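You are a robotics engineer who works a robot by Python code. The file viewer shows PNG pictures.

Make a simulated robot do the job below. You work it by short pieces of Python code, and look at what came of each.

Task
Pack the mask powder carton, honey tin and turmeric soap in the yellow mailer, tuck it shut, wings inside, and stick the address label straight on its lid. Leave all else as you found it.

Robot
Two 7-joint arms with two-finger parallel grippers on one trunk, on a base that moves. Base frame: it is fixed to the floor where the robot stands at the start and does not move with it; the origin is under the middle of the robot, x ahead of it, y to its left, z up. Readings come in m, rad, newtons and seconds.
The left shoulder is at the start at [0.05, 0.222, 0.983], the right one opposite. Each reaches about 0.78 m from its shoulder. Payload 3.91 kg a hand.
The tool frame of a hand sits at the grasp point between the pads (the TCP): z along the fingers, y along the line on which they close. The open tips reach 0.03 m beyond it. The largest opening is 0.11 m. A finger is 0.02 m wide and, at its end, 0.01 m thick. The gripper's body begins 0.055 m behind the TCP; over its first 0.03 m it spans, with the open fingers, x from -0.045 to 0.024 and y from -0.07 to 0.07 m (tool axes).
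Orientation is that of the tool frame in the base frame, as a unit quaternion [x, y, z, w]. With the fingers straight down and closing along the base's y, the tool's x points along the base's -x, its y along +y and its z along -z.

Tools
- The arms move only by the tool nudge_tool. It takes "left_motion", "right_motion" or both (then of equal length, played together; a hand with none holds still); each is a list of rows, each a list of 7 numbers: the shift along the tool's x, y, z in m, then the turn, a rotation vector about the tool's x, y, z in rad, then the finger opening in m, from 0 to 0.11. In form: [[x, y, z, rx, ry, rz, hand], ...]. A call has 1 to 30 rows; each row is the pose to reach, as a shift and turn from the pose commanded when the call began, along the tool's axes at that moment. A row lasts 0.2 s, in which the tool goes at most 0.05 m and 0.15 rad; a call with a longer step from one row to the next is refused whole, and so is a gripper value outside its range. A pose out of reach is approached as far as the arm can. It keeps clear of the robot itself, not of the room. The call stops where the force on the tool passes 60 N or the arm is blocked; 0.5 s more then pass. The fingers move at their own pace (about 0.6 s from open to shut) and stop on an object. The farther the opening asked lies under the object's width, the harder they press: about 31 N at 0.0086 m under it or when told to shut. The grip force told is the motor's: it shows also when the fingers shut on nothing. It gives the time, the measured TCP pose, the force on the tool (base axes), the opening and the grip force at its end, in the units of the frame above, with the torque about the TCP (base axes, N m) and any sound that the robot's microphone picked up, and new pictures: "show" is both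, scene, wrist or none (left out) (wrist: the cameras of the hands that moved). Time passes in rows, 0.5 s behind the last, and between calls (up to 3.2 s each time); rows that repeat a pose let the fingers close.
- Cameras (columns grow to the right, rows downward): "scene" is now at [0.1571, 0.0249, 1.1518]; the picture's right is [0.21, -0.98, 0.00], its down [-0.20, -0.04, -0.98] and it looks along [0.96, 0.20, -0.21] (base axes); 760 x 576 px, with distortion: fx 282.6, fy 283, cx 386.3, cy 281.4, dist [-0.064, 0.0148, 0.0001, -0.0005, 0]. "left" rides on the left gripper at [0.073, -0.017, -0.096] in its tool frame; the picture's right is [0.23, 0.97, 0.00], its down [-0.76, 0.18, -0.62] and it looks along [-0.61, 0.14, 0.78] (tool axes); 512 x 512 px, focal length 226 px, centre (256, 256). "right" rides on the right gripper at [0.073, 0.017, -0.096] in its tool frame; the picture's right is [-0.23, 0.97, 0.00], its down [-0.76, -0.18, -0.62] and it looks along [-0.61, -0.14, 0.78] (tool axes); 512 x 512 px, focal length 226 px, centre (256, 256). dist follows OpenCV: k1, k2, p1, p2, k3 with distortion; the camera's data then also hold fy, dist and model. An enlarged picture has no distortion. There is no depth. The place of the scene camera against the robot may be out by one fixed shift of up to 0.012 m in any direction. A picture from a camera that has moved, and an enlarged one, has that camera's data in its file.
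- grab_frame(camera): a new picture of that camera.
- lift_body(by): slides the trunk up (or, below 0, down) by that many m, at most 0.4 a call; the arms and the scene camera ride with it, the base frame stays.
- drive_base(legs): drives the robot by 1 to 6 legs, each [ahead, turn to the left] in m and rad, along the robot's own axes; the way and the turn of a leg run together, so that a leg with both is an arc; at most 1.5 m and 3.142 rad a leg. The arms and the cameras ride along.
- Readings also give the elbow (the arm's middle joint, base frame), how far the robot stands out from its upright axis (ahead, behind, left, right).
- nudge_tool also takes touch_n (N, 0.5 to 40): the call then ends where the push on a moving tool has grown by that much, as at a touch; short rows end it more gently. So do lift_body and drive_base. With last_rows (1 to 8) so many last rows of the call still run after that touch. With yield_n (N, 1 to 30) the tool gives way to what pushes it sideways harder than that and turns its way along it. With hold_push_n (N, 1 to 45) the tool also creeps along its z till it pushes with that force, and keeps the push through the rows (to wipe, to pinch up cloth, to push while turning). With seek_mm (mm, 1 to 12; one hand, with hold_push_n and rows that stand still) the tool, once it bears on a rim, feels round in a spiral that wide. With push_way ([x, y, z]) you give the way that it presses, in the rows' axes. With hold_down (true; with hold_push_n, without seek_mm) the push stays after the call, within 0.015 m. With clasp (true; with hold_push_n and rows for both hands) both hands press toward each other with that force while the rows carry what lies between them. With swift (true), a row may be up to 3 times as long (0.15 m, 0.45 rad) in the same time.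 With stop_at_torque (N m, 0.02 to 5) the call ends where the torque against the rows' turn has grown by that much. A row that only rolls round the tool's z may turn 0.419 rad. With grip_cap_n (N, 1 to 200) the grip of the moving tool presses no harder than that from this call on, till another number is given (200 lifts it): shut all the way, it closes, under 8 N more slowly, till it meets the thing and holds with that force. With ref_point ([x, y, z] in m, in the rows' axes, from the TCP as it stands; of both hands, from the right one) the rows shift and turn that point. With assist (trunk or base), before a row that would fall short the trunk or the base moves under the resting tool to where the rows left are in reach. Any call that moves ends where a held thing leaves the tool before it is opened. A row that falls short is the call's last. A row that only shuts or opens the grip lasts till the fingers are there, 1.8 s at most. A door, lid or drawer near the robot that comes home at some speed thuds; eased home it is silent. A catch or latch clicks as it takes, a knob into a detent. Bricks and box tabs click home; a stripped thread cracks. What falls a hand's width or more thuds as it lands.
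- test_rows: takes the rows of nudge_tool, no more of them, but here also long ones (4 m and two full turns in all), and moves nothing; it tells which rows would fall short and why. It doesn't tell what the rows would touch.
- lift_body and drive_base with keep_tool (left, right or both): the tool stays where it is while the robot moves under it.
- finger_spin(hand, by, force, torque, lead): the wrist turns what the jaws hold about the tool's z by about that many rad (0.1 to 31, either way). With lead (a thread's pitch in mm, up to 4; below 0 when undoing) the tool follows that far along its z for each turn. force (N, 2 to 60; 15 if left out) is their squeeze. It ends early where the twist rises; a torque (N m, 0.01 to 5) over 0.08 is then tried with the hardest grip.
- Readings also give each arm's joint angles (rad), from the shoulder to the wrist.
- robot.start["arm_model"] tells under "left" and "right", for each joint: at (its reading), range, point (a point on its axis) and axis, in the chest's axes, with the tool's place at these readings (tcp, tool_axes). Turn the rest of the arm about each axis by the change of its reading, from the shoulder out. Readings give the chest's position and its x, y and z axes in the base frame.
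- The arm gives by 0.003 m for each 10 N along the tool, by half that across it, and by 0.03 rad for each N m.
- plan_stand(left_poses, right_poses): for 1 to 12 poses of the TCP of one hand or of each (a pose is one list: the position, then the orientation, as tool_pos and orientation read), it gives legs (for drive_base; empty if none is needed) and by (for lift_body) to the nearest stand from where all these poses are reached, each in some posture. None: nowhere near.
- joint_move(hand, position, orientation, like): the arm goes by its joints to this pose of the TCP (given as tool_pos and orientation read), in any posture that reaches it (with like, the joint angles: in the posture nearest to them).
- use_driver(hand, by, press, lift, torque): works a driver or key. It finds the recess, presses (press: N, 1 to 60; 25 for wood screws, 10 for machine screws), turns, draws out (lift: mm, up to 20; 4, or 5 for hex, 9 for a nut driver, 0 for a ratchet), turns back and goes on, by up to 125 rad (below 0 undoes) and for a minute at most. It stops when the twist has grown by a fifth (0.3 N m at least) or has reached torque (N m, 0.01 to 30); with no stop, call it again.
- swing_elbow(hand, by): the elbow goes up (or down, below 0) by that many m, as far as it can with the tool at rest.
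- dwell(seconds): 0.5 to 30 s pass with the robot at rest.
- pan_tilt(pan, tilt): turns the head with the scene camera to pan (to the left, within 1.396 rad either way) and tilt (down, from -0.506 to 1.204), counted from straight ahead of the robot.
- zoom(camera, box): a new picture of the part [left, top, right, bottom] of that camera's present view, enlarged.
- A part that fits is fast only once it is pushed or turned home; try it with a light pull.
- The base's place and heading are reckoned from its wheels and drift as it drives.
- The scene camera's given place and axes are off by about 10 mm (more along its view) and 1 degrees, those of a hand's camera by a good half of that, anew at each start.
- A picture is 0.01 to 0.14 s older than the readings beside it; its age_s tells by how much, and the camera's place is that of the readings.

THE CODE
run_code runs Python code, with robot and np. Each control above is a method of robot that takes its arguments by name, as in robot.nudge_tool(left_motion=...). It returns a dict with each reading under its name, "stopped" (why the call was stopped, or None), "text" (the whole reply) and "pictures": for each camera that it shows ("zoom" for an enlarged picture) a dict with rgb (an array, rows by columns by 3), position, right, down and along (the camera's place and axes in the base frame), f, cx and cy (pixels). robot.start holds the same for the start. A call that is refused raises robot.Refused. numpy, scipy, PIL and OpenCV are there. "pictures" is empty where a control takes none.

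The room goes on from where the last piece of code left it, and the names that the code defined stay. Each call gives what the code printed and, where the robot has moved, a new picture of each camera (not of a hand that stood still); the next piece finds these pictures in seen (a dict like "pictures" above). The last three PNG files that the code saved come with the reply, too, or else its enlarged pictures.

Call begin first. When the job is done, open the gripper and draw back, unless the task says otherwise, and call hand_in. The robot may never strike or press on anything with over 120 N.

Request:
begin()

```text
The code runs in /workdir/runs/start0.
clock: 0.0
left_tool_pos: [0.4835, 0.1738, 1.1389]
left_orientation: [0.0, 1.0, 0.0, 0.001]
left_ft_force: [0.4, -0.3, -0.4]
left_moment: [0.02, -0.02, 0.0]
left_gripper_width: 0.1101
left_grasp_force: 0.1
left_joint angles: [2.409, 0.26, -2.025, 0.777, -0.86, 2.011, -2.651]
left_elbow: [0.2556, 0.2773, 1.1953]
right_tool_pos: [0.4399, -0.1521, 1.1148]
right_orientation: [0.0, 1.0, 0.0, 0.0]
right_ft_force: [0.8, -0.7, -0.4]
right_moment: [-0.01, -0.01, -0.02]
right_gripper_width: 0.1101
right_grasp_force: 0.0
right_joint angles: [2.327, 0.433, -1.691, 1.169, -0.991, 2.011, -2.314]
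right_elbow: [0.2564, -0.3298, 1.1712]
trunk travel left (down, up): [-0.225, 0.257]
robot x, y, heading: [-0.0015, 0.004, -0.001]
stands out: [0.53, 0.293, 0.353, 0.395]
chest position: [0.0001, 0.0003, 0.9834]
chest axes: [[1.0, 0.0, 0.0], [0.0, 1.0, 0.0], [0.0, 0.0, 1.0]]
head pan, tilt: [0.209, 0.208]
at 0 s; pictures: scene, right, left
```

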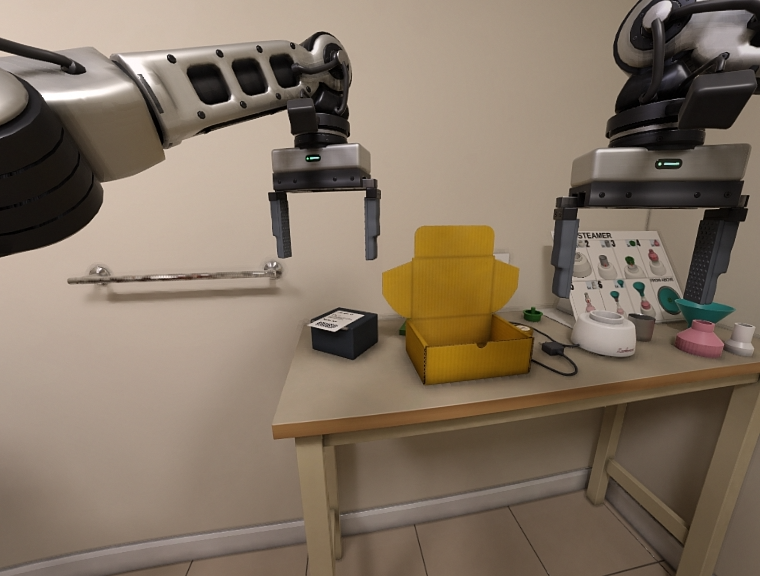

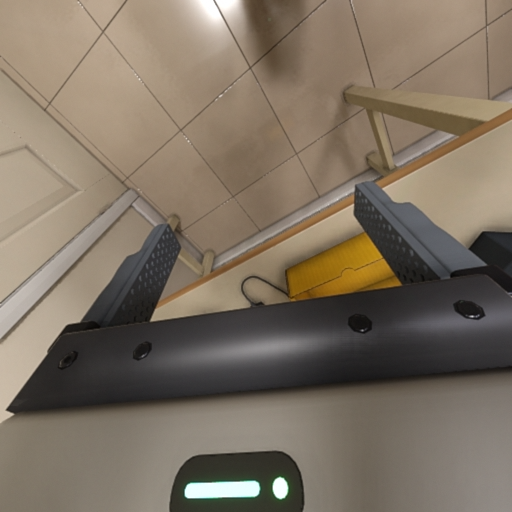

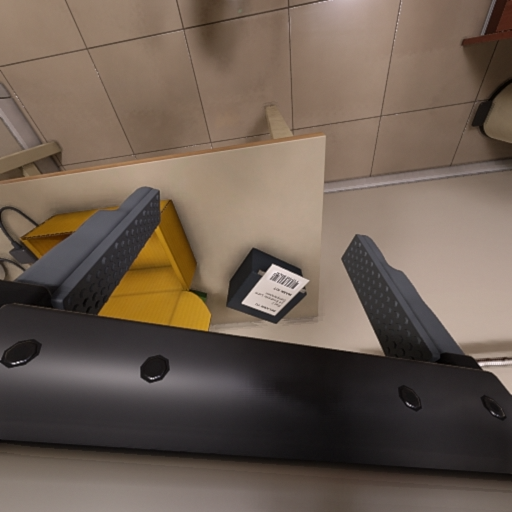

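```python
import json
print({k:(v if k not in('pictures','arm_model','text') else '...') for k,v in robot.start.items()})
print(robot.start['arm_model'])
for k,v in robot.start['pictures'].items(): print(k,{a:b for a,b in v.items() if a!='rgb'})
robot.zoom(camera='scene',box=[290,200,560,405])
robot.zoom(camera='scene',box=[510,200,760,390])
robot.zoom(camera='left',box=[170,220,330,380])
```

```text
{'stopped': None, 'text': '...', 'clock': 0.0, 'left_tool_pos': [0.4835, 0.1738, 1.1389], 'left_orientation': [0.0, 1.0, 0.0, 0.001], 'left_ft_force': [0.4, -0.3, -0.4], 'left_moment': [0.02, -0.02, 0.0], 'left_gripper_width': 0.1101, 'left_grasp_force': 0.1, 'left_joint angles': [2.409, 0.26, -2.025, 0.777, -0.86, 2.011, -2.651], 'left_elbow': [0.2556, 0.2773, 1.1953], 'right_tool_pos': [0.4399, -0.1521, 1.1148], 'right_orientation': [0.0, 1.0, 0.0, 0.0], 'right_ft_force': [0.8, -0.7, -0.4], 'right_moment': [-0.01, -0.01, -0.02], 'right_gripper_width': 0.1101, 'right_grasp_force': 0.0, 'right_joint angles': [2.327, 0.433, -1.691, 1.169, -0.991, 2.011, -2.314], 'right_elbow': [0.2564, -0.3298, 1.1712], 'trunk travel left (down, up)': [-0.225, 0.257], 'robot x, y, heading': [-0.0015, 0.004, -0.001], 'stands out': [0.53, 0.293, 0.353, 0.395], 'chest position': [0.0001, 0.0003, 0.9834], 'chest axes': [[1.0, 0.0, 0.0], [0.0, 1.0, 0.0], [0.0, 0.0, 1.0]], 'head pan, tilt': [0.209, 0.208], 'pictures': '...', 'arm_model': '...'}
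{'left': {'at': [2.40925, 0.25918, -2.02441, 0.77737, -0.86062, 2.00992, -2.65081], 'range': [[-1.15192, 2.96706], [-0.40143, 2.56563], [-2.56563, 2.56563], [0.03491, 2.51327], [-2.86234, 2.86234], [-2.00713, 2.00713], [-3.00197, 3.00197]], 'point': [[0.05, 0.1578, 0.0], [0.05, 0.2222, 0.0], [0.1077, 0.2451, 0.0642], [0.2519, 0.2811, 0.2115], [0.3276, 0.2578, 0.2626], [0.4838, 0.1742, 0.3463], [0.4839, 0.1742, 0.2913]], 'axis': [[0.0, -1.0, 0.0], [-0.7436, 0.0, 0.6686], [-0.6463, -0.2563, -0.7188], [0.5933, 0.4235, -0.6845], [-0.7972, 0.4267, -0.427], [0.4712, 0.882, 0.0017], [-0.0026, -0.0006, 1.0]], 'slides': [False, False, False, False, False, False, False], 'tcp': [0.4842, 0.1743, 0.1563], 'tool_axes': [[-1.0, -0.0001, -0.0026], [-0.0001, 1.0, 0.0006], [0.0026, 0.0006, -1.0]]}, 'right': {'at': [2.32635, 0.43214, -1.6914, 1.16902, -0.991, 2.00992, -2.31483], 'range': [[-1.15192, 2.96706], [-0.40143, 2.56563], [-2.56563, 2.56563], [0.03491, 2.51327], [-2.86234, 2.86234], [-2.00713, 2.00713], [-3.00197, 3.00197]], 'point': [[0.05, -0.1578, 0.0], [0.05, -0.2222, 0.0], [0.109, -0.2596, 0.0556], [0.2544, -0.3289, 0.1892], [0.3201, -0.2823, 0.2384], [0.4401, -0.1518, 0.3216], [0.4401, -0.1518, 0.2666]], 'axis': [[0.0, -1.0, 0.0], [0.6857, 0.0, -0.7279], [0.661, -0.4188, 0.6226], [-0.644, 0.1093, 0.7572], [0.613, 0.6659, 0.4253], [-0.7357, 0.6773, 0.0], [0.0001, 0.0001, -1.0]], 'slides': [False, False, False, False, False, False, False], 'tcp': [0.4401, -0.1518, 0.1316], 'tool_axes': [[-1.0, 0.0001, -0.0001], [0.0001, 1.0, 0.0001], [0.0001, 0.0001, -1.0]]}}
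scene {'position': array([0.1571, 0.0249, 1.1518]), 'right': array([ 0.2078, -0.9782,  0.    ]), 'down': array([-0.2013, -0.0428, -0.9786]), 'along': array([ 0.9572,  0.2033, -0.2058]), 'f': 282.6, 'cx': 386.3, 'cy': 281.4, 'fy': 283.0, 'dist': array([-0.064 ,  0.0148,  0.0001, -0.0005,  0.    ]), 'model': 'radial', 'age_s': 0.022}
right {'position': array([ 0.3682, -0.135 ,  1.2101]), 'right': array([2.265e-01, 9.740e-01, 6.000e-04]), 'down': array([ 0.762 , -0.1776,  0.6228]), 'along': array([ 0.6068, -0.1405, -0.7823]), 'f': 226.3, 'cx': 256.0, 'cy': 256.0, 'age_s': 0.029}
left {'position': array([0.4115, 0.1562, 1.2331]), 'right': array([-0.2259,  0.9741, -0.    ]), 'down': array([0.761 , 0.1765, 0.6243]), 'along': array([ 0.6082,  0.141 , -0.7812]), 'f': 226.3, 'cx': 256.0, 'cy': 256.0, 'age_s': 0.044}
at 0 s; pictures: 002_zoom.png, 003_zoom.png, 004_zoom.png
```

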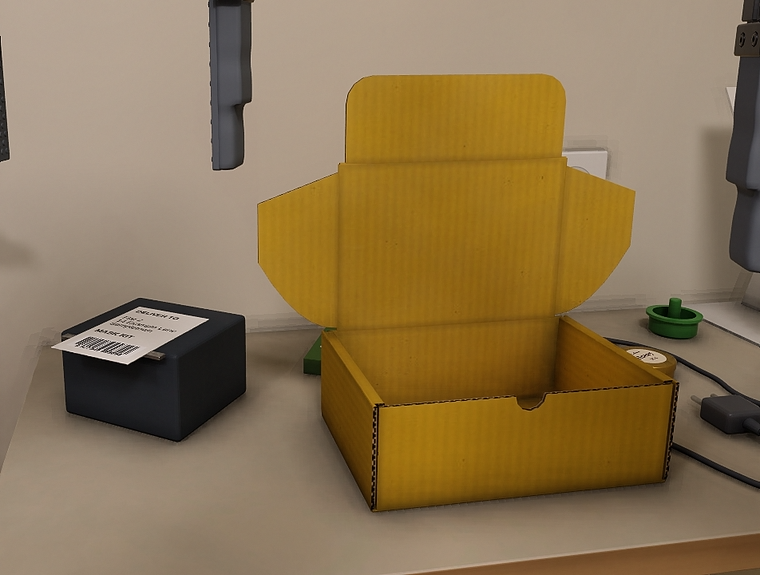

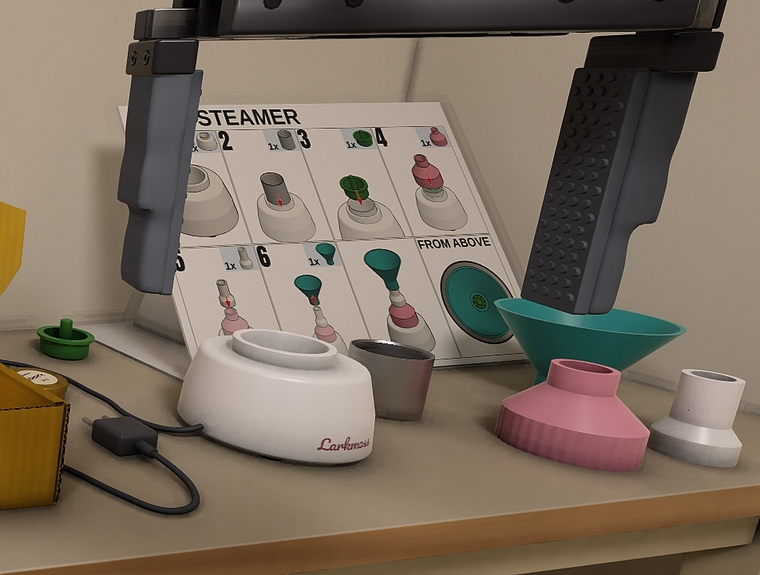

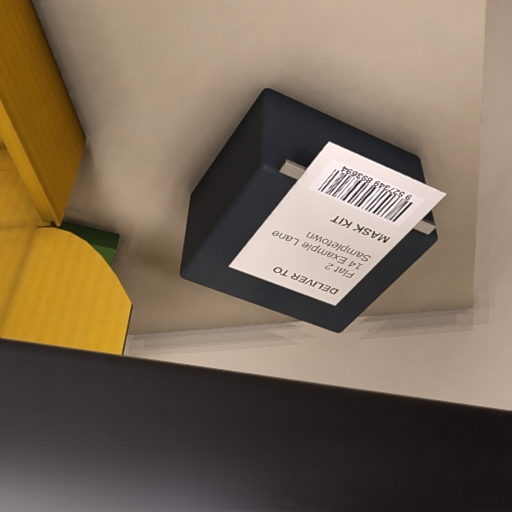

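```python
import cv2, time
from PIL import Image, ImageDraw
from scipy.spatial.transform import Rotation as Rot
np.set_printoptions(precision=4,suppress=True,linewidth=160)
def ray(p,u,v):
    fx=p['f']; fy=p.get('fy',fx)
    if 'dist' in p and p['dist'] is not None:
        K=np.array([[fx,0,p['cx']],[0,fy,p['cy']],[0,0,1.]])
        x,y=cv2.undistortPointsIter(np.array([[[u,v]]],float),K,np.array(p['dist'],float),None,None,(3,100,1e-10))[0,0]
    else:
        x=(u-p['cx'])/fx; y=(v-p['cy'])/fy
    d=np.array(p['along'])+x*np.array(p['right'])+y*np.array(p['down'])
    return np.array(p['position'],float),d/np.linalg.norm(d)
def proj(p,X):
    X=np.array(X,float)-p['position']
    z=X@p['along']; x=X@p['right']/z; y=X@p['down']/z
    if 'dist' in p and p['dist'] is not None:
        k1,k2,p1,p2,k3=p['dist']; r2=x*x+y*y; s=1+k1*r2+k2*r2**2+k3*r2**3
        x,y=x*s+2*p1*x*y+p2*(r2+2*x*x), y*s+p1*(r2+2*y*y)+2*p2*x*y
    return np.array([p['cx']+p['f']*x,p['cy']+p.get('fy',p['f'])*y]).T
def onz(p,u,v,z):
    o,d=ray(p,u,v); return o+d*(z-o[2])/d[2]
def tri(*obs):
    A=np.zeros((3,3));b=np.zeros(3)
    rs=[ray(*o) for o in obs]
    for o,d in rs:
        M=np.eye(3)-np.outer(d,d);A+=M;b+=M@o
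    X=np.linalg.solve(A,b)
    return X,[round(float(np.linalg.norm(np.cross(X-o,d))),4) for o,d in rs]
S=robot.start['pictures']
print('table corner FL',tri((S['scene'],273,425),(S['left'],326,135)))
print('box top FL',tri((S['scene'],425,347),(S['left'],170,201)))
print('box top FR',tri((S['scene'],533,337),(S['left'],21,238),(S['right'],289,297)))
print('label',tri((S['scene'],306,325),(S['left'],309,280)),tri((S['scene'],335,331),(S['left'],273,264)))
r=robot.pan_tilt(pan=-0.6,tilt=0.4); Image.fromarray(r['pictures']['scene']['rgb']).save('a.png')
r=robot.pan_tilt(pan=1.2,tilt=0.5); Image.fromarray(r['pictures']['scene']['rgb']).save('b.png')
r=robot.pan_tilt(pan=0.0,tilt=0.6)
print(r['text'])
```

```text
table corner FL (array([0.4575, 0.2624, 0.8702]), [0.0076, 0.0076])
box top FL (array([0.5689, 0.0623, 0.9552]), [0.0128, 0.0128])
box top FR (array([ 0.6779, -0.1441,  0.9474]), [0.0048, 0.0027, 0.0042])
label (array([0.6757, 0.3136, 0.9375]), [0.0032, 0.0032]) (array([0.6527, 0.2384, 0.939 ]), [0.0036, 0.0036])
clock: 5.5
left_tool_pos: [0.4836, 0.1738, 1.1388]
left_orientation: [0.0, 1.0, 0.0, 0.001]
left_ft_force: [1.2, 0.5, -0.5]
left_moment: [0.03, 0.0, 0.01]
left_gripper_width: 0.1101
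left_grasp_force: 0.1
left_joint angles: [2.409, 0.26, -2.025, 0.777, -0.86, 2.011, -2.651]
left_elbow: [0.2556, 0.2773, 1.1953]
right_tool_pos: [0.4399, -0.1521, 1.1149]
right_orientation: [0.0, 1.0, 0.0, 0.0]
right_ft_force: [0.8, 0.6, -1.3]
right_moment: [0.02, -0.02, 0.02]
right_gripper_width: 0.1101
right_grasp_force: 0.1
right_joint angles: [2.327, 0.433, -1.691, 1.169, -0.991, 2.011, -2.314]
right_elbow: [0.2564, -0.3298, 1.1712]
trunk travel left (down, up): [-0.225, 0.257]
robot x, y, heading: [-0.0015, 0.004, -0.001]
stands out: [0.53, 0.293, 0.353, 0.395]
chest position: [0.0001, 0.0003, 0.9834]
chest axes: [[1.0, 0.0, 0.0], [0.0, 1.0, 0.0], [0.0, 0.0, 1.0]]
head pan, tilt: [0.002, 0.6]
at 6 s; pictures: scene, a.png, b.png
```

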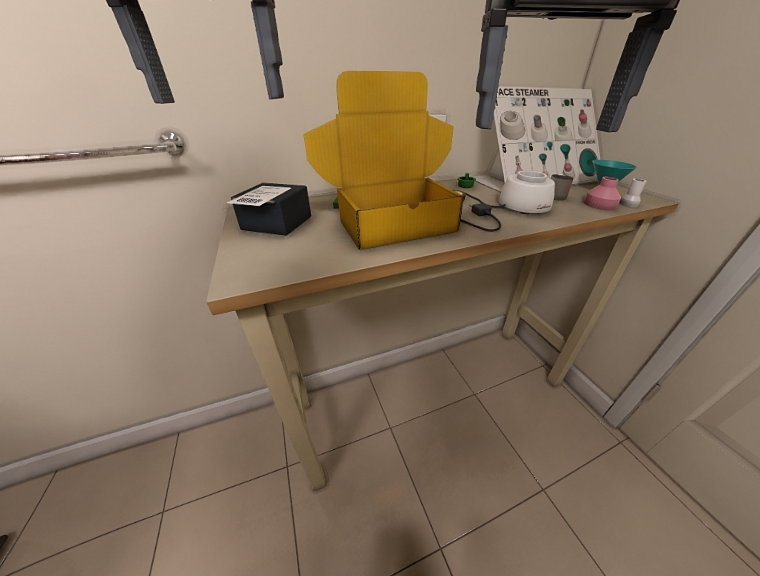

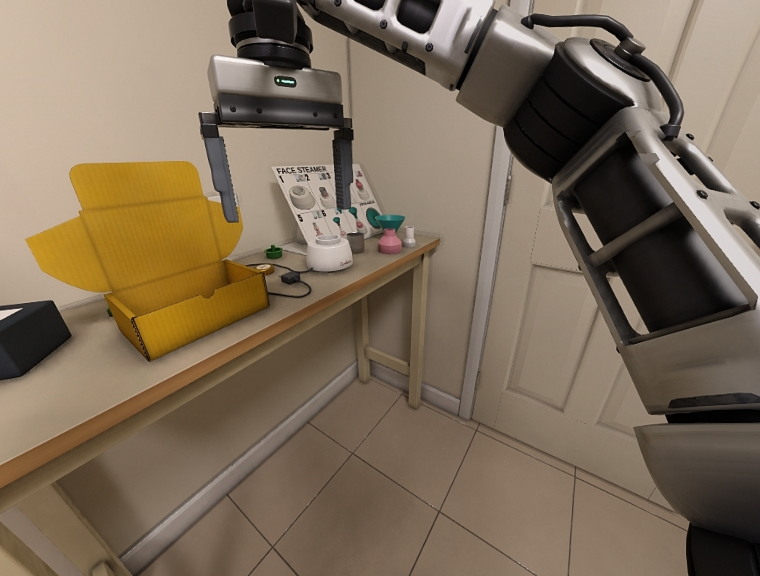

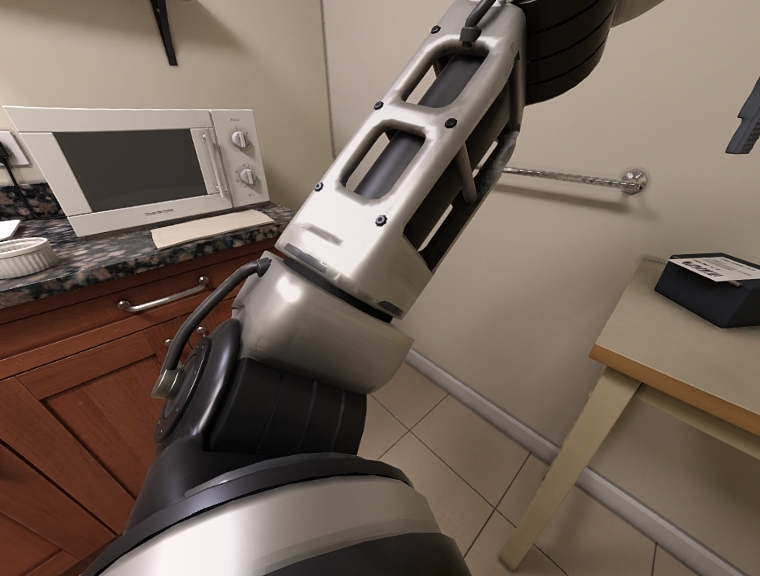

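```python
S1=seen['scene']
r=robot.lift_body(by=0.25)
print(r['text'])
r=robot.pan_tilt(pan=0.0,tilt=0.7)
S2=r['pictures']['scene']
z=robot.zoom(camera='scene',box=[200,130,540,390])
L2=robot.grab_frame(camera='left')['pictures']['left']
R2=robot.grab_frame(camera='right')['pictures']['right']
```

```text
clock: 9.2
left_tool_pos: [0.4839, 0.1751, 1.3884]
left_orientation: [0.0, 1.0, 0.0, 0.001]
left_ft_force: [-0.8, -0.3, -0.3]
left_moment: [0.02, 0.0, 0.02]
left_gripper_width: 0.1101
left_grasp_force: 0.0
left_joint angles: [2.409, 0.258, -2.023, 0.775, -0.862, 2.011, -2.651]
left_elbow: [0.2517, 0.2794, 1.4461]
right_tool_pos: [0.4395, -0.152, 1.364]
right_orientation: [0.0, 1.0, 0.0, 0.0]
right_ft_force: [-0.3, 0.1, -1.0]
right_moment: [0.0, 0.01, -0.02]
right_gripper_width: 0.1101
right_grasp_force: 0.0
right_joint angles: [2.327, 0.433, -1.693, 1.171, -0.99, 2.009, -2.314]
right_elbow: [0.2555, -0.3272, 1.4234]
trunk travel left (down, up): [-0.475, 0.007]
robot x, y, heading: [-0.0015, 0.004, -0.001]
stands out: [0.531, 0.293, 0.353, 0.396]
chest position: [0.0, 0.0009, 1.2325]
chest axes: [[1.0, 0.0, 0.0], [0.0, 1.0, 0.0], [0.0, 0.0, 1.0]]
head pan, tilt: [0.002, 0.6]
at 10 s; pictures: scene, right, left, 011_zoom.png
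```

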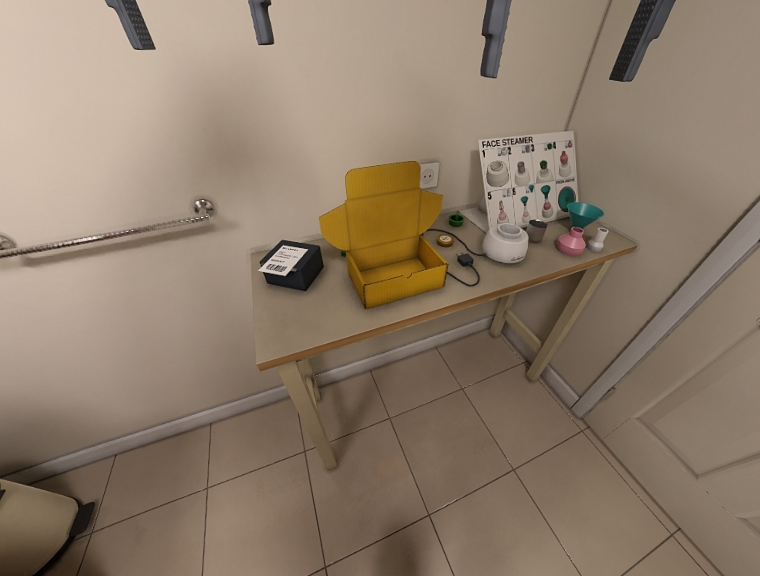

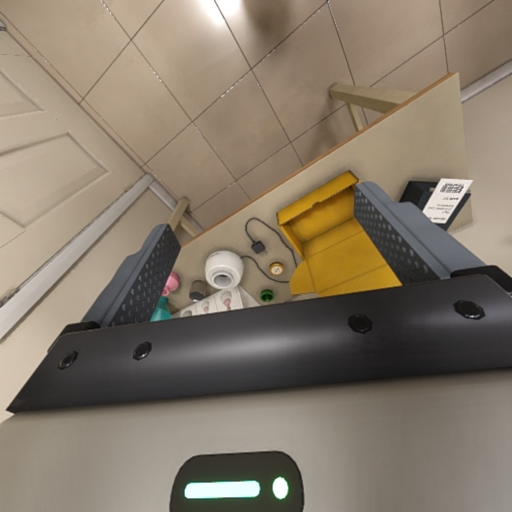

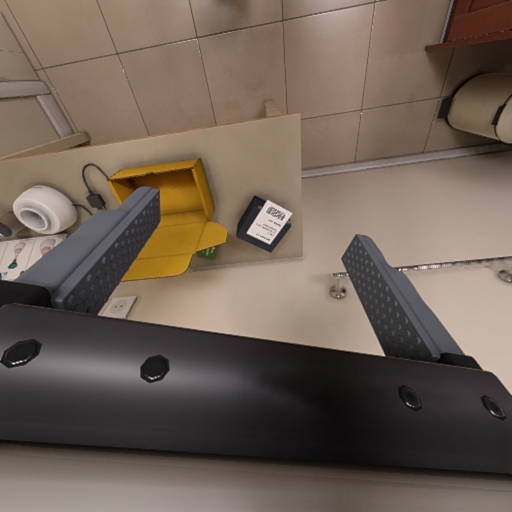

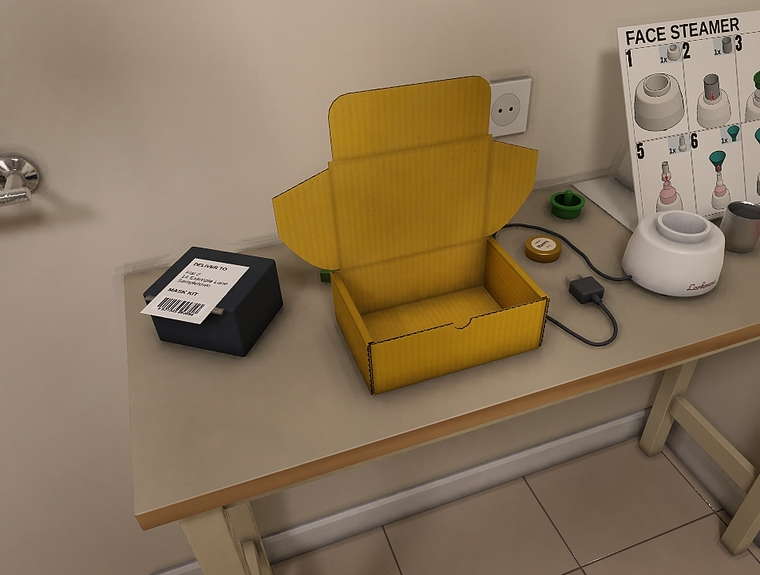

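```python
Z2=z['pictures']['zoom']
print({a:b for a,b in Z2.items() if a!='rgb'})
zl=robot.zoom(camera='left',box=[90,110,320,340])['pictures']['zoom']
zr=robot.zoom(camera='right',box=[220,150,400,330])['pictures']['zoom']
print('FL',tri((S['scene'],273,425),(S['left'],326,135),(S1,207,302),(S2,257,364),(L2,301,113),(R2,458,72)))
print('FR',tri((S1,679,202),(S2,637,244)))
for zz in (0.85,0.87):
  print(zz,onz(S2,257,364,zz),onz(S2,637,244,zz),onz(S2,249,250,zz),onz(L2,301,113,zz),onz(L2,302,256,zz))
```

```text
{'position': array([ 0.1456, -0.    ,  1.3446]), 'right': array([-0.0004, -1.    ,  0.    ]), 'down': array([-0.645 ,  0.0003, -0.7642]), 'along': array([ 0.7642, -0.0003, -0.645 ]), 'f': 602.2, 'cx': 416.9, 'cy': 335.7, 'age_s': 0.047}
FL (array([0.4596, 0.2649, 0.8623]), [0.0084, 0.0081, 0.008, 0.0078, 0.0102, 0.004])
FR (array([ 0.9031, -0.8284,  0.8653]), [0.0014, 0.0014])
0.85 [0.4705 0.264  0.85  ] [ 0.9285 -0.8539  0.85  ] [0.8864 0.4361 0.85  ] [0.4572 0.2771 0.85  ] [0.8689 0.4334 0.85  ]
0.87 [0.4573 0.2533 0.87  ] [ 0.8968 -0.8194  0.87  ] [0.8564 0.4184 0.87  ] [0.4558 0.2733 0.87  ] [0.8545 0.4247 0.87  ]
at 10 s; pictures: 015_zoom.png, 016_zoom.png
```

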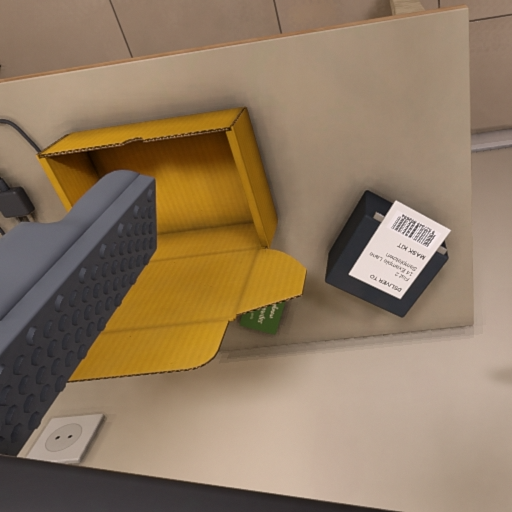

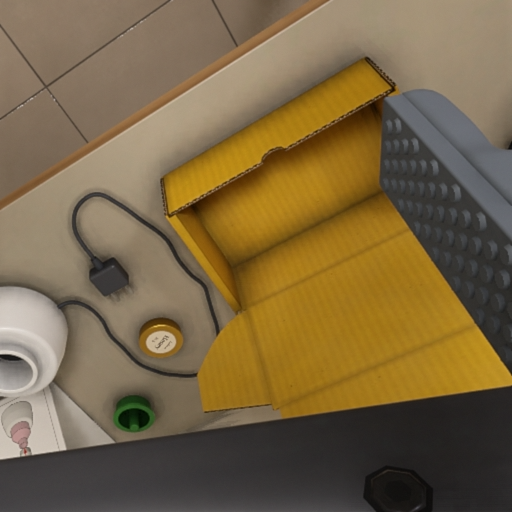

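```python
for n,o in dict(FLt=((Z2,370,343),(zr,396,88),(zl,229,129)),FRt=((Z2,548,298),(zr,168,216),(zl,40,154)),FLb=((Z2,373,394),(zr,366,58),(zl,246,108)),FRb=((Z2,541,347),(zr,162,179)),BLt=((Z2,333,271),(zl,268,246)),BRt=((Z2,492,237),(zr,240,311)),tin=((Z2,543,244),(zr,161,342)),lidL=((Z2,329,163),(zl,237,319)),lidR=((Z2,493,135),(zr,274,408)),wingL=((Z2,273,198),(zl,302,294)),wingR=((Z2,538,150),(zr,204,411))).items():
    print(n,*tri(*o))
print(onz(zl,262,320,0.89))
```

```text
FLt [0.6094 0.0508 0.9436] [0.0033, 0.0028, 0.0023]
FRt [ 0.6854 -0.1465  0.9429] [0.0008, 0.001, 0.0006]
FLb [0.6103 0.0521 0.8668] [0.0041, 0.0021, 0.0029]
FRb [ 0.6829 -0.1475  0.8735] [0.0001, 0.0001]
BLt [0.7481 0.1032 0.9362] [0.0029, 0.0029]
BRt [ 0.8088 -0.0946  0.9488] [0.0009, 0.0009]
tin [ 0.8923 -0.1839  0.8857] [0.0023, 0.0023]
lidL [0.7615 0.0951 1.0679] [0.0007, 0.0007]
lidR [ 0.8144 -0.0863  1.0782] [0.0003, 0.0003]
wingL [0.7349 0.1559 1.0399] [0.0017, 0.0017]
wingR [ 0.8381 -0.146   1.0497] [0.0012, 0.0012]
[0.9033 0.1063 0.89  ]
at 10 s; pictures: none, as the robot has not moved
```

```python
r=robot.drive_base(legs=[[0,-0.566],[0.348,0],[0,0.941]])
print(r['text'])
r=robot.pan_tilt(pan=0.0,tilt=0.85)
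```

```text
clock: 16.8
left_tool_pos: [0.6791, 0.1487, 1.3891]
left_orientation: [-0.183, 0.983, 0.0, 0.002]
left_ft_force: [-0.5, 0.0, -0.3]
left_moment: [-0.02, -0.02, -0.02]
left_gripper_width: 0.1101
left_grasp_force: 0.2
left_joint angles: [2.409, 0.26, -2.021, 0.775, -0.864, 2.012, -2.651]
left_elbow: [0.4249, 0.1639, 1.4436]
right_tool_pos: [0.7543, -0.1731, 1.3651]
right_orientation: [-0.183, 0.983, -0.001, 0.001]
right_ft_force: [0.4, -0.1, -0.5]
right_moment: [-0.02, 0.03, -0.02]
right_gripper_width: 0.1101
right_grasp_force: 0.1
right_joint angles: [2.327, 0.433, -1.689, 1.169, -0.991, 2.011, -2.314]
right_elbow: [0.6443, -0.4042, 1.4187]
trunk travel left (down, up): [-0.475, 0.008]
robot x, y, heading: [0.2886, -0.1881, 0.366]
stands out: [0.53, 0.293, 0.353, 0.395]
chest position: [0.2896, -0.187, 1.2318]
chest axes: [[0.9338, 0.3578, -0.0001], [-0.3578, 0.9338, -0.0001], [0.0, 0.0001, 1.0]]
head pan, tilt: [0.0, 0.702]
at 18 s; pictures: scene, right, left
```

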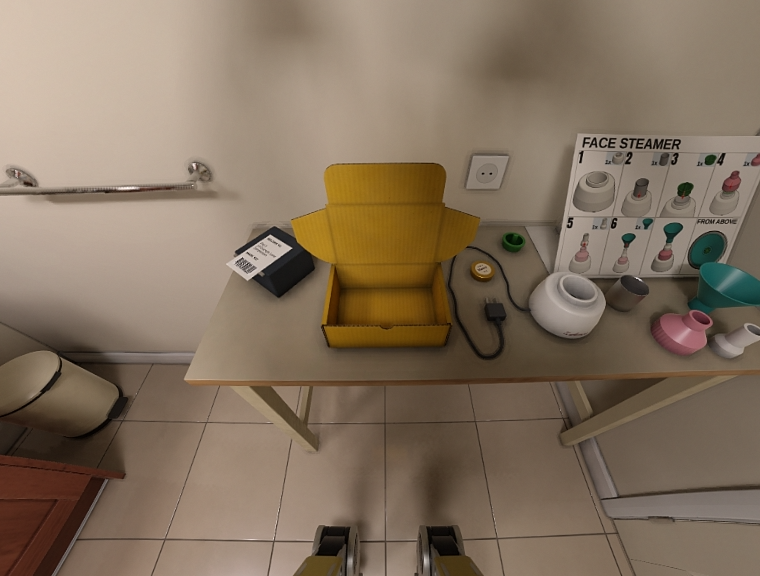

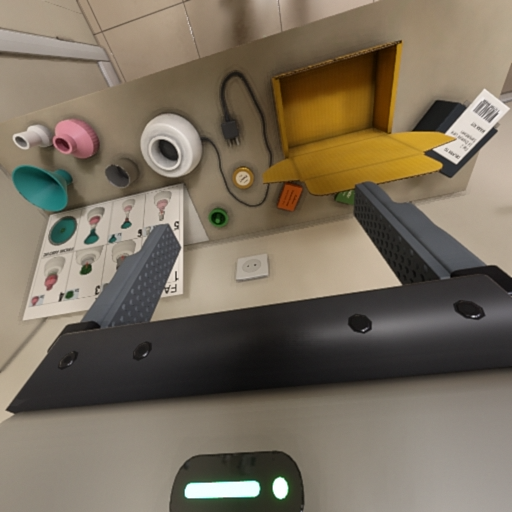

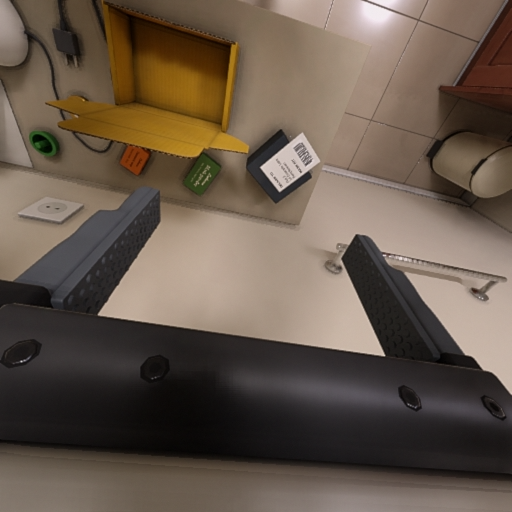

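```python
W0=np.array([0.2886,-0.1881,0.0]); WH=0.366
RW=Rot.from_euler('z',WH).as_matrix()
def toW(p): return RW.T@(np.array(p,float)-W0)
def fromW(p): return RW@np.array(p,float)+W0
def picW(p):
    q=dict(p); q['position']=toW(p['position'])
    for k in('right','down','along'): q[k]=RW.T@np.array(p[k])
    return q
def zoom(cam,box): return picW(robot.zoom(camera=cam,box=[int(b) for b in box])['pictures']['zoom'])
def grab(cam): return picW(robot.grab_frame(camera=cam)['pictures'][cam])
S3=picW(seen['scene']);L3=picW(seen['left']);R3=picW(seen['right'])
zs3=zoom('scene',[215,150,535,392])
zl3=zoom('left',[100,90,330,320])
zr3=zoom('right',[215,90,385,260])
```

```text
at 18 s; pictures: 020_zoom.png, 021_zoom.png, 022_zoom.png
```

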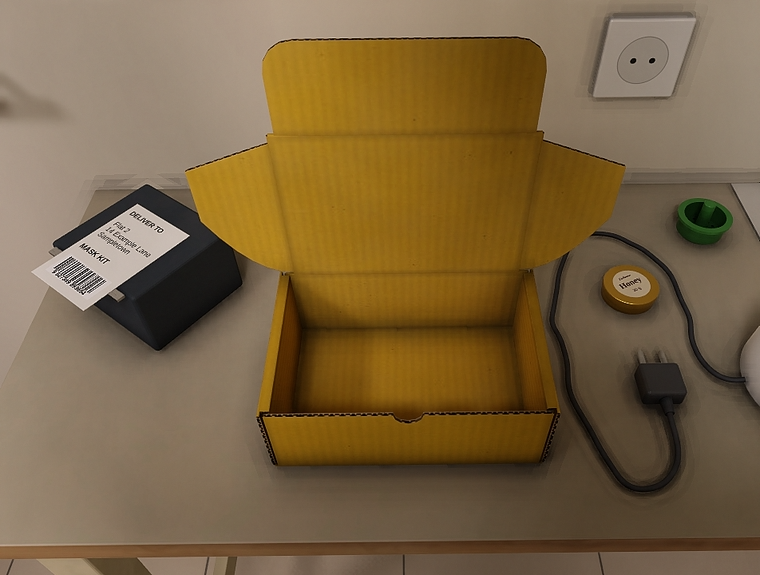

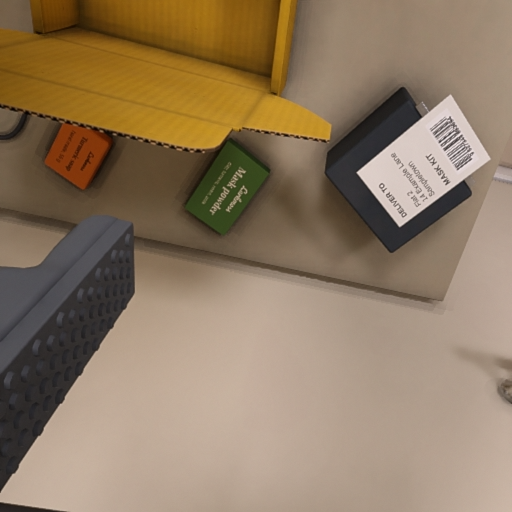

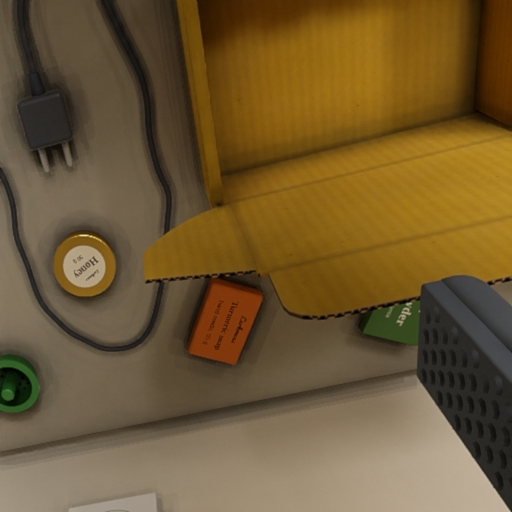

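```python
last=r
def upd(r):
    global last
    if 'left_tool_pos' in r: last=r
    return r
def pose(h,r=None):
    r=r or last
    return toW(r[h+'_tool_pos']), RW.T@Rot.from_quat(r[h+'_orientation']).as_matrix()
def width(h): return last[h+'_gripper_width']
GR={'left':0.11,'right':0.11}
def Rz(a): return Rot.from_euler('z',a,degrees=True).as_matrix()
def Ry(a): return Rot.from_euler('y',a,degrees=True).as_matrix()
def Rx(a): return Rot.from_euler('x',a,degrees=True).as_matrix()
RD=np.diag([-1.,1,-1])
def mkrows(h,wps,step=0.03,ang=0.12,n=None):
    p0,R0=pose(h); rows=[]; pc,Rc=p0,R0; gc=GR[h]
    for i,w in enumerate(wps):
        p=pc if w[0] is None else np.array(w[0],float); R=Rc if (len(w)<2 or w[1] is None) else w[1]; g=gc if (len(w)<3 or w[2] is None) else w[2]
        rv=Rot.from_matrix(Rc.T@R).as_rotvec()
        k=max(1,int(np.ceil(np.linalg.norm(p-pc)/step)),int(np.ceil(np.linalg.norm(rv)/ang)))
        if n is not None: k=n[i]
        for j in range(1,k+1):
            pj=pc+(p-pc)*j/k; Rj=Rc@Rot.from_rotvec(rv*j/k).as_matrix()
            rows.append([float(x) for x in (*(R0.T@(pj-p0)),*Rot.from_matrix(R0.T@Rj).as_rotvec(),g)])
        pc,Rc,gc=p,R,g
    return rows
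def st(r=None,hs=('left','right')):
    r=r or last
    if r.get('stopped'): print('STOPPED:',r['stopped'])
    for h in hs:
        p,R=pose(h,r)
        print(h,'p',p,'z',R[:,2].round(3),'y',R[:,1].round(3),'w',r[h+'_gripper_width'],'gf',r[h+'_grasp_force'],'F',(RW.T@np.array(r[h+'_ft_force'])).round(1),'q',r[h+'_joint angles'],'el',toW(r[h+'_elbow']).round(3))
    std=('clock','left_','right_','trunk travel','robot x','stands out','chest ','head pan')
    ex=[l for l in r['text'].split('\n') if not l.startswith(std)]
    if ex: print('  >>',' | '.join(ex))
def go(h,wps,step=0.03,ang=0.12,n=None,quiet=False,**kw):
    rows=mkrows(h,wps,step,ang,n)
    if len(rows)>30: raise Exception('too many rows %d'%len(rows))
    r=upd(robot.nudge_tool(**{h+'_motion':rows},**kw)); GR[h]=rows[-1][6]
    if not quiet or r.get('stopped'): st(r,(h,))
    return r
def go2(wl,wr,n,**kw):
    a=mkrows('left',wl,n=n); b=mkrows('right',wr,n=n)
    r=upd(robot.nudge_tool(left_motion=a,right_motion=b,**kw)); GR['left']=a[-1][6];GR['right']=b[-1][6]
    st(r); return r
def test(h,wps):
    rows=mkrows(h,wps,step=0.1,ang=0.4)
    r=robot.test_rows(**{h+'_motion':rows}); print(r['text']); return r
st()
for n,o in dict(BLt=((zs3,279,273),(zl3,276,95)),BRt=((zs3,532,270),(zr3,217,205)),lidL=((zs3,268,133),(zl3,240,130)),lidR=((zs3,544,131),(zr3,262,274)),wingL=((zs3,186,169),(zl3,329,141)),wingR=((zs3,625,164),(zr3,145,281)),tin=((zs3,631,284),(zr3,85,265)),
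  s1=((zl3,42,164),(zr3,188,354)),s2=((zl3,82,190),(zr3,235,365)),c1=((zl3,183,208),(zr3,362,333)),
  FLt=((zs3,257,414),(L3,238,42),(R3,402,41)),FRt=((zs3,560,410),(L3,104,0),(R3,273,77))).items():
    print(n,*tri(*o))
for n,uv in dict(a=(228,139),b=(270,173),c=(222,235),d=(183,208)).items(): print('carton',onz(zl3,*uv,0.895))
for n,uv in dict(a=(213,278),b=(263,293),c=(235,365),d=(188,354)).items(): print('soap',onz(zr3,*uv,0.89))
print('wall',onz(zl3,441,301,0.868),onz(zl3,140,240,0.868),onz(zr3,0,452,0.868),onz(zr3,410,372,0.868))
print('front',onz(zs3,100,545,0.868),onz(zs3,700,540,0.868))
```

```text
left p [0.485  0.1747 1.3891] z [ 0.002 -0.    -1.   ] y [-0.002  1.    -0.   ] w 0.1101 gf 0.1 F [ 0.1  0.1 -0.3] q [2.409, 0.26, -2.021, 0.775, -0.864, 2.012, -2.651] el [0.253 0.28  1.444]
right p [ 0.4403 -0.1527  1.365 ] z [ 0.002 -0.002 -1.   ] y [-0.002  1.    -0.002] w 0.1101 gf 0.0 F [ 0.1  0.2 -0.4] q [2.327, 0.433, -1.691, 1.168, -0.991, 2.011, -2.314] el [ 0.255 -0.329  1.419]
BLt [0.5242 0.1109 0.9385] [0.0029, 0.0029]
BRt [ 0.5198 -0.1029  0.9486] [0.001, 0.001]
lidL [0.5267 0.0987 1.0733] [0.0028, 0.0028]
lidR [ 0.5241 -0.0925  1.0786] [0.0015, 0.0015]
wingL [0.5279 0.1654 1.0419] [0.0043, 0.0043]
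wingR [ 0.525  -0.1574  1.0497] [0.0008, 0.0008]
tin [ 0.5614 -0.2123  0.8874] [0.0011, 0.0011]
s1 [ 0.6644 -0.1427  0.8835] [0.0008, 0.0008]
s2 [ 0.6863 -0.1017  0.8816] [0.0006, 0.0006]
c1 [0.682  0.0155 0.8793] [0.0009, 0.0009]
FLt [0.3804 0.1113 0.9424] [0.0073, 0.0076, 0.001]
FRt [ 0.3793 -0.1038  0.9475] [0.0038, 0.0054, 0.0029]
carton [0.5863 0.0648 0.895 ]
carton [0.6121 0.1144 0.895 ]
carton [0.6997 0.0668 0.895 ]
carton [0.676 0.019 0.895]
soap [ 0.5954 -0.1099  0.89  ]
soap [ 0.6182 -0.0698  0.89  ]
soap [ 0.6811 -0.1021  0.89  ]
soap [ 0.6602 -0.1425  0.89  ]
wall [0.742 0.371 0.868] [ 0.7439 -0.0405  0.868 ] [ 0.7378 -0.3546  0.868 ] [0.7389 0.0632 0.868 ]
front [0.3204 0.221  0.868 ] [ 0.3239 -0.2121  0.868 ]
at 18 s; pictures: none, as the robot has not moved
```

```python
r=upd(robot.pan_tilt(pan=0.0,tilt=1.2))
S4=picW(r['pictures']['scene'])
print(S4['position'])
# arm model
AM=robot.start['arm_model']
def chest(r=None):
    r=r or last
    return toW(r['chest position']), RW.T@np.array(r['chest axes']).T
def fk(h,q,ch=None):
    m=AM[h]; R=np.eye(3); t=np.zeros(3); pts=[]; axs=[]
    for i in range(7):
        p=np.array(m['point'][i]); a=np.array(m['axis'][i]); a=a/np.linalg.norm(a)
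        pts.append(R@p+t); axs.append(R@a)
        Ri=Rot.from_rotvec(a*(q[i]-m['at'][i])).as_matrix()
        t=R@(p-Ri@p)+t; R=R@Ri
    tcp=R@np.array(m['tcp'])+t; Rt=R@np.array(m['tool_axes']).T
    cp,cR=ch or chest()
    return cR@tcp+cp, cR@Rt, np.array(pts)@cR.T+cp, np.array(axs)@cR.T
from scipy.optimize import least_squares
def ik(h,p,R,q0=None,ch=None,el=None,wel=0.05):
    rg=np.array(AM[h]['range']); q0=np.array(last[h+'_joint angles'] if q0 is None else q0,float)
    q0=np.clip(q0,rg[:,0]+0.021,rg[:,1]-0.021)
    ch=ch or chest()
    def f(q):
        t,Rt,pts,_=fk(h,q,ch)
        e=[t-p,0.2*Rot.from_matrix(R.T@Rt).as_rotvec(),0.001*(q-q0)]
        if el is not None: e.append(wel*(pts[3]-el))
        return np.concatenate(e)
    s=least_squares(f,q0,bounds=(rg[:,0]+0.02,rg[:,1]-0.02))
    t,Rt,pts,_=fk(h,s.x,ch)
    return s.x,np.linalg.norm(t-p),np.linalg.norm(Rot.from_matrix(R.T@Rt).as_rotvec()),pts
for h in('left','right'):
    t,Rt,pts,ax=fk(h,last[h+'_joint angles']); print(t,pose(h)[0]); print(pts)
    print(fk(h,np.zeros(7))[:3])
```

```text
[ 0.1066 -0.0001  1.301 ]
[0.4854 0.1755 1.3889] [0.4851 0.1748 1.3891]
[[0.0512 0.1583 1.2318]
 [0.0512 0.2227 1.2318]
 [0.1089 0.2457 1.296 ]
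 [0.2531 0.2818 1.4433]
 [0.3287 0.2587 1.4946]
 [0.4848 0.1755 1.5789]
 [0.4849 0.1754 1.5239]]
(array([0.0512, 0.2227, 0.4561]), array([[-1.    , -0.0002,  0.    ],
       [-0.0002,  1.    , -0.    ],
       [-0.    , -0.    , -1.    ]]), array([[0.0512, 0.1583, 1.2318],
       [0.0512, 0.2227, 1.2318],
       [0.0512, 0.2227, 1.1425],
       [0.0712, 0.2227, 0.9342],
       [0.0512, 0.2227, 0.8421],
       [0.0512, 0.2226, 0.6461],
       [0.0512, 0.2227, 0.5911]]))
[ 0.4413 -0.1518  1.3639] [ 0.4402 -0.1527  1.365 ]
[[ 0.0513 -0.1573  1.2318]
 [ 0.0513 -0.2217  1.2318]
 [ 0.1102 -0.2592  1.2874]
 [ 0.2555 -0.3286  1.4211]
 [ 0.3212 -0.2822  1.4704]
 [ 0.4413 -0.1519  1.5539]
 [ 0.4413 -0.1519  1.4989]]
(array([ 0.0512, -0.2218,  0.4561]), array([[-1.    , -0.0002, -0.0001],
       [-0.0002,  1.    , -0.    ],
       [ 0.0001, -0.    , -1.    ]]), array([[ 0.0513, -0.1573,  1.2318],
       [ 0.0513, -0.2217,  1.2318],
       [ 0.0513, -0.2217,  1.1425],
       [ 0.0712, -0.2217,  0.9342],
       [ 0.0511, -0.2217,  0.842 ],
       [ 0.0512, -0.2218,  0.6461],
       [ 0.0512, -0.2218,  0.5911]]))
at 19 s; pictures: scene
```

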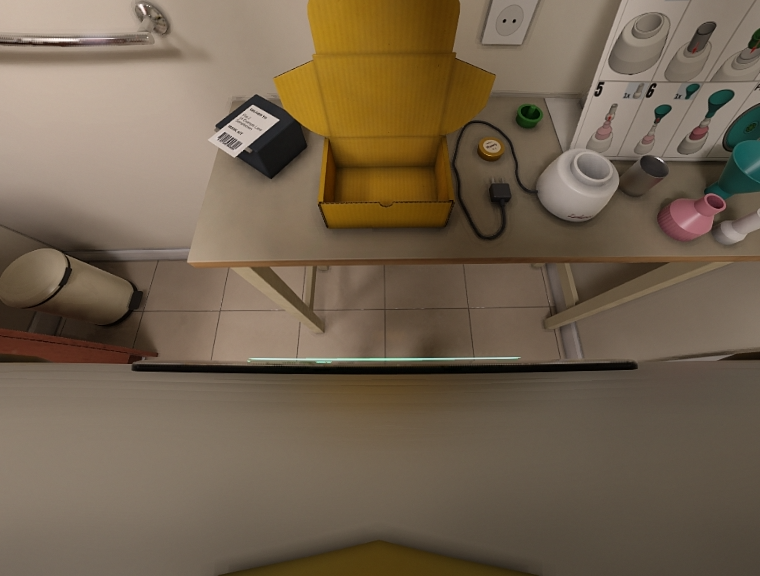

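```python
test('left',[((0.42,0.30,1.2),RD),((0.42,0.30,1.2),Rz(-100)@RD)])
r=go('left',[((0.42,0.30,1.2),RD),((0.42,0.30,1.2),Rz(-100)@RD)])
r=upd(robot.pan_tilt(pan=0.0,tilt=0.6))
```

```text
left hand would fall short: row 5, 6, 7, 8 (row 5: joint 6, 7 at its end (1 is at the shoulder); short by 0.001 m and 0.052 rad; another posture of the arm reaches the last pose; with assist the robot looks for a place from which the rows are in reach)
left p [0.4205 0.2991 1.201 ] z [-0.002  0.005 -1.   ] y [0.598 0.802 0.003] w 0.1101 gf 0.0 F [ 0.2 -0.3  0.2] q [1.738, 1.018, -1.253, 1.733, -1.398, 2.011, -3.014] el [0.22  0.465 1.264]
  >> left hand out of reach, approached as far as the arm can: row 14 (row 14: joint 6, 7 at its end (1 is at the shoulder); short by 0.001 m and 0.052 rad) | left joints allow a turn about the tool's z of: [0.0, -5.934]
at 24 s; pictures: scene, left
```

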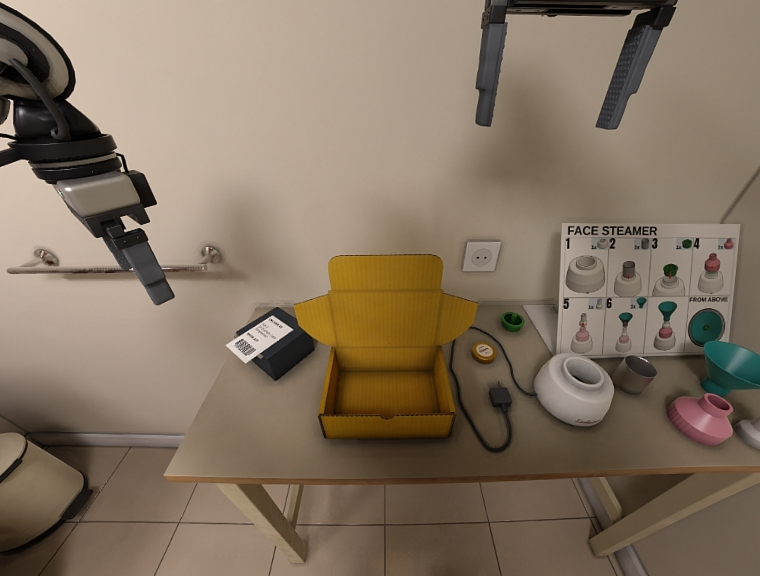

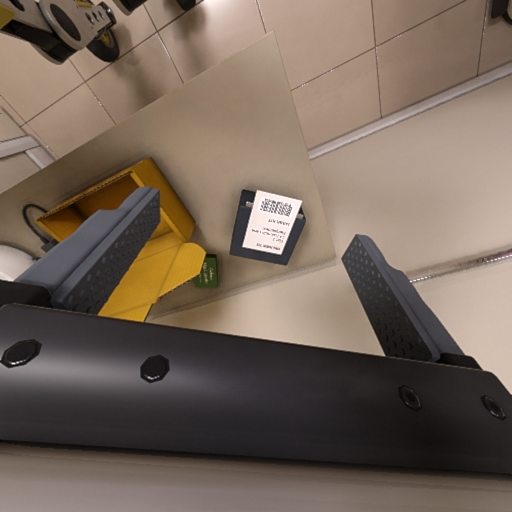

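```python
L5=picW(seen['left'])
zlab=zoom('left',[215,170,325,280])
r=go('left',[((0.36,0.30,1.2),Rz(-5)@Rx(-25)@Ry(45)@RD)])
L6=grab('left')
```

```text
left p [0.3666 0.2984 1.199 ] z [-0.662 -0.197 -0.723] y [ 0.163  0.904 -0.396] w 0.1101 gf 0.1 F [-0.6 -0.3 -0.5] q [2.311, 0.806, -2.396, 1.438, -0.553, 2.012, -3.0] el [0.221 0.43  1.369]
  >> left hand out of reach, approached as far as the arm can: row 8 (row 8: joint 6, 7 at its end (1 is at the shoulder); short by 0.007 m and 0.122 rad) | left joints allow a turn about the tool's z of: [0.0, -6.109]
at 26 s; pictures: scene, left, 029_zoom.png
```

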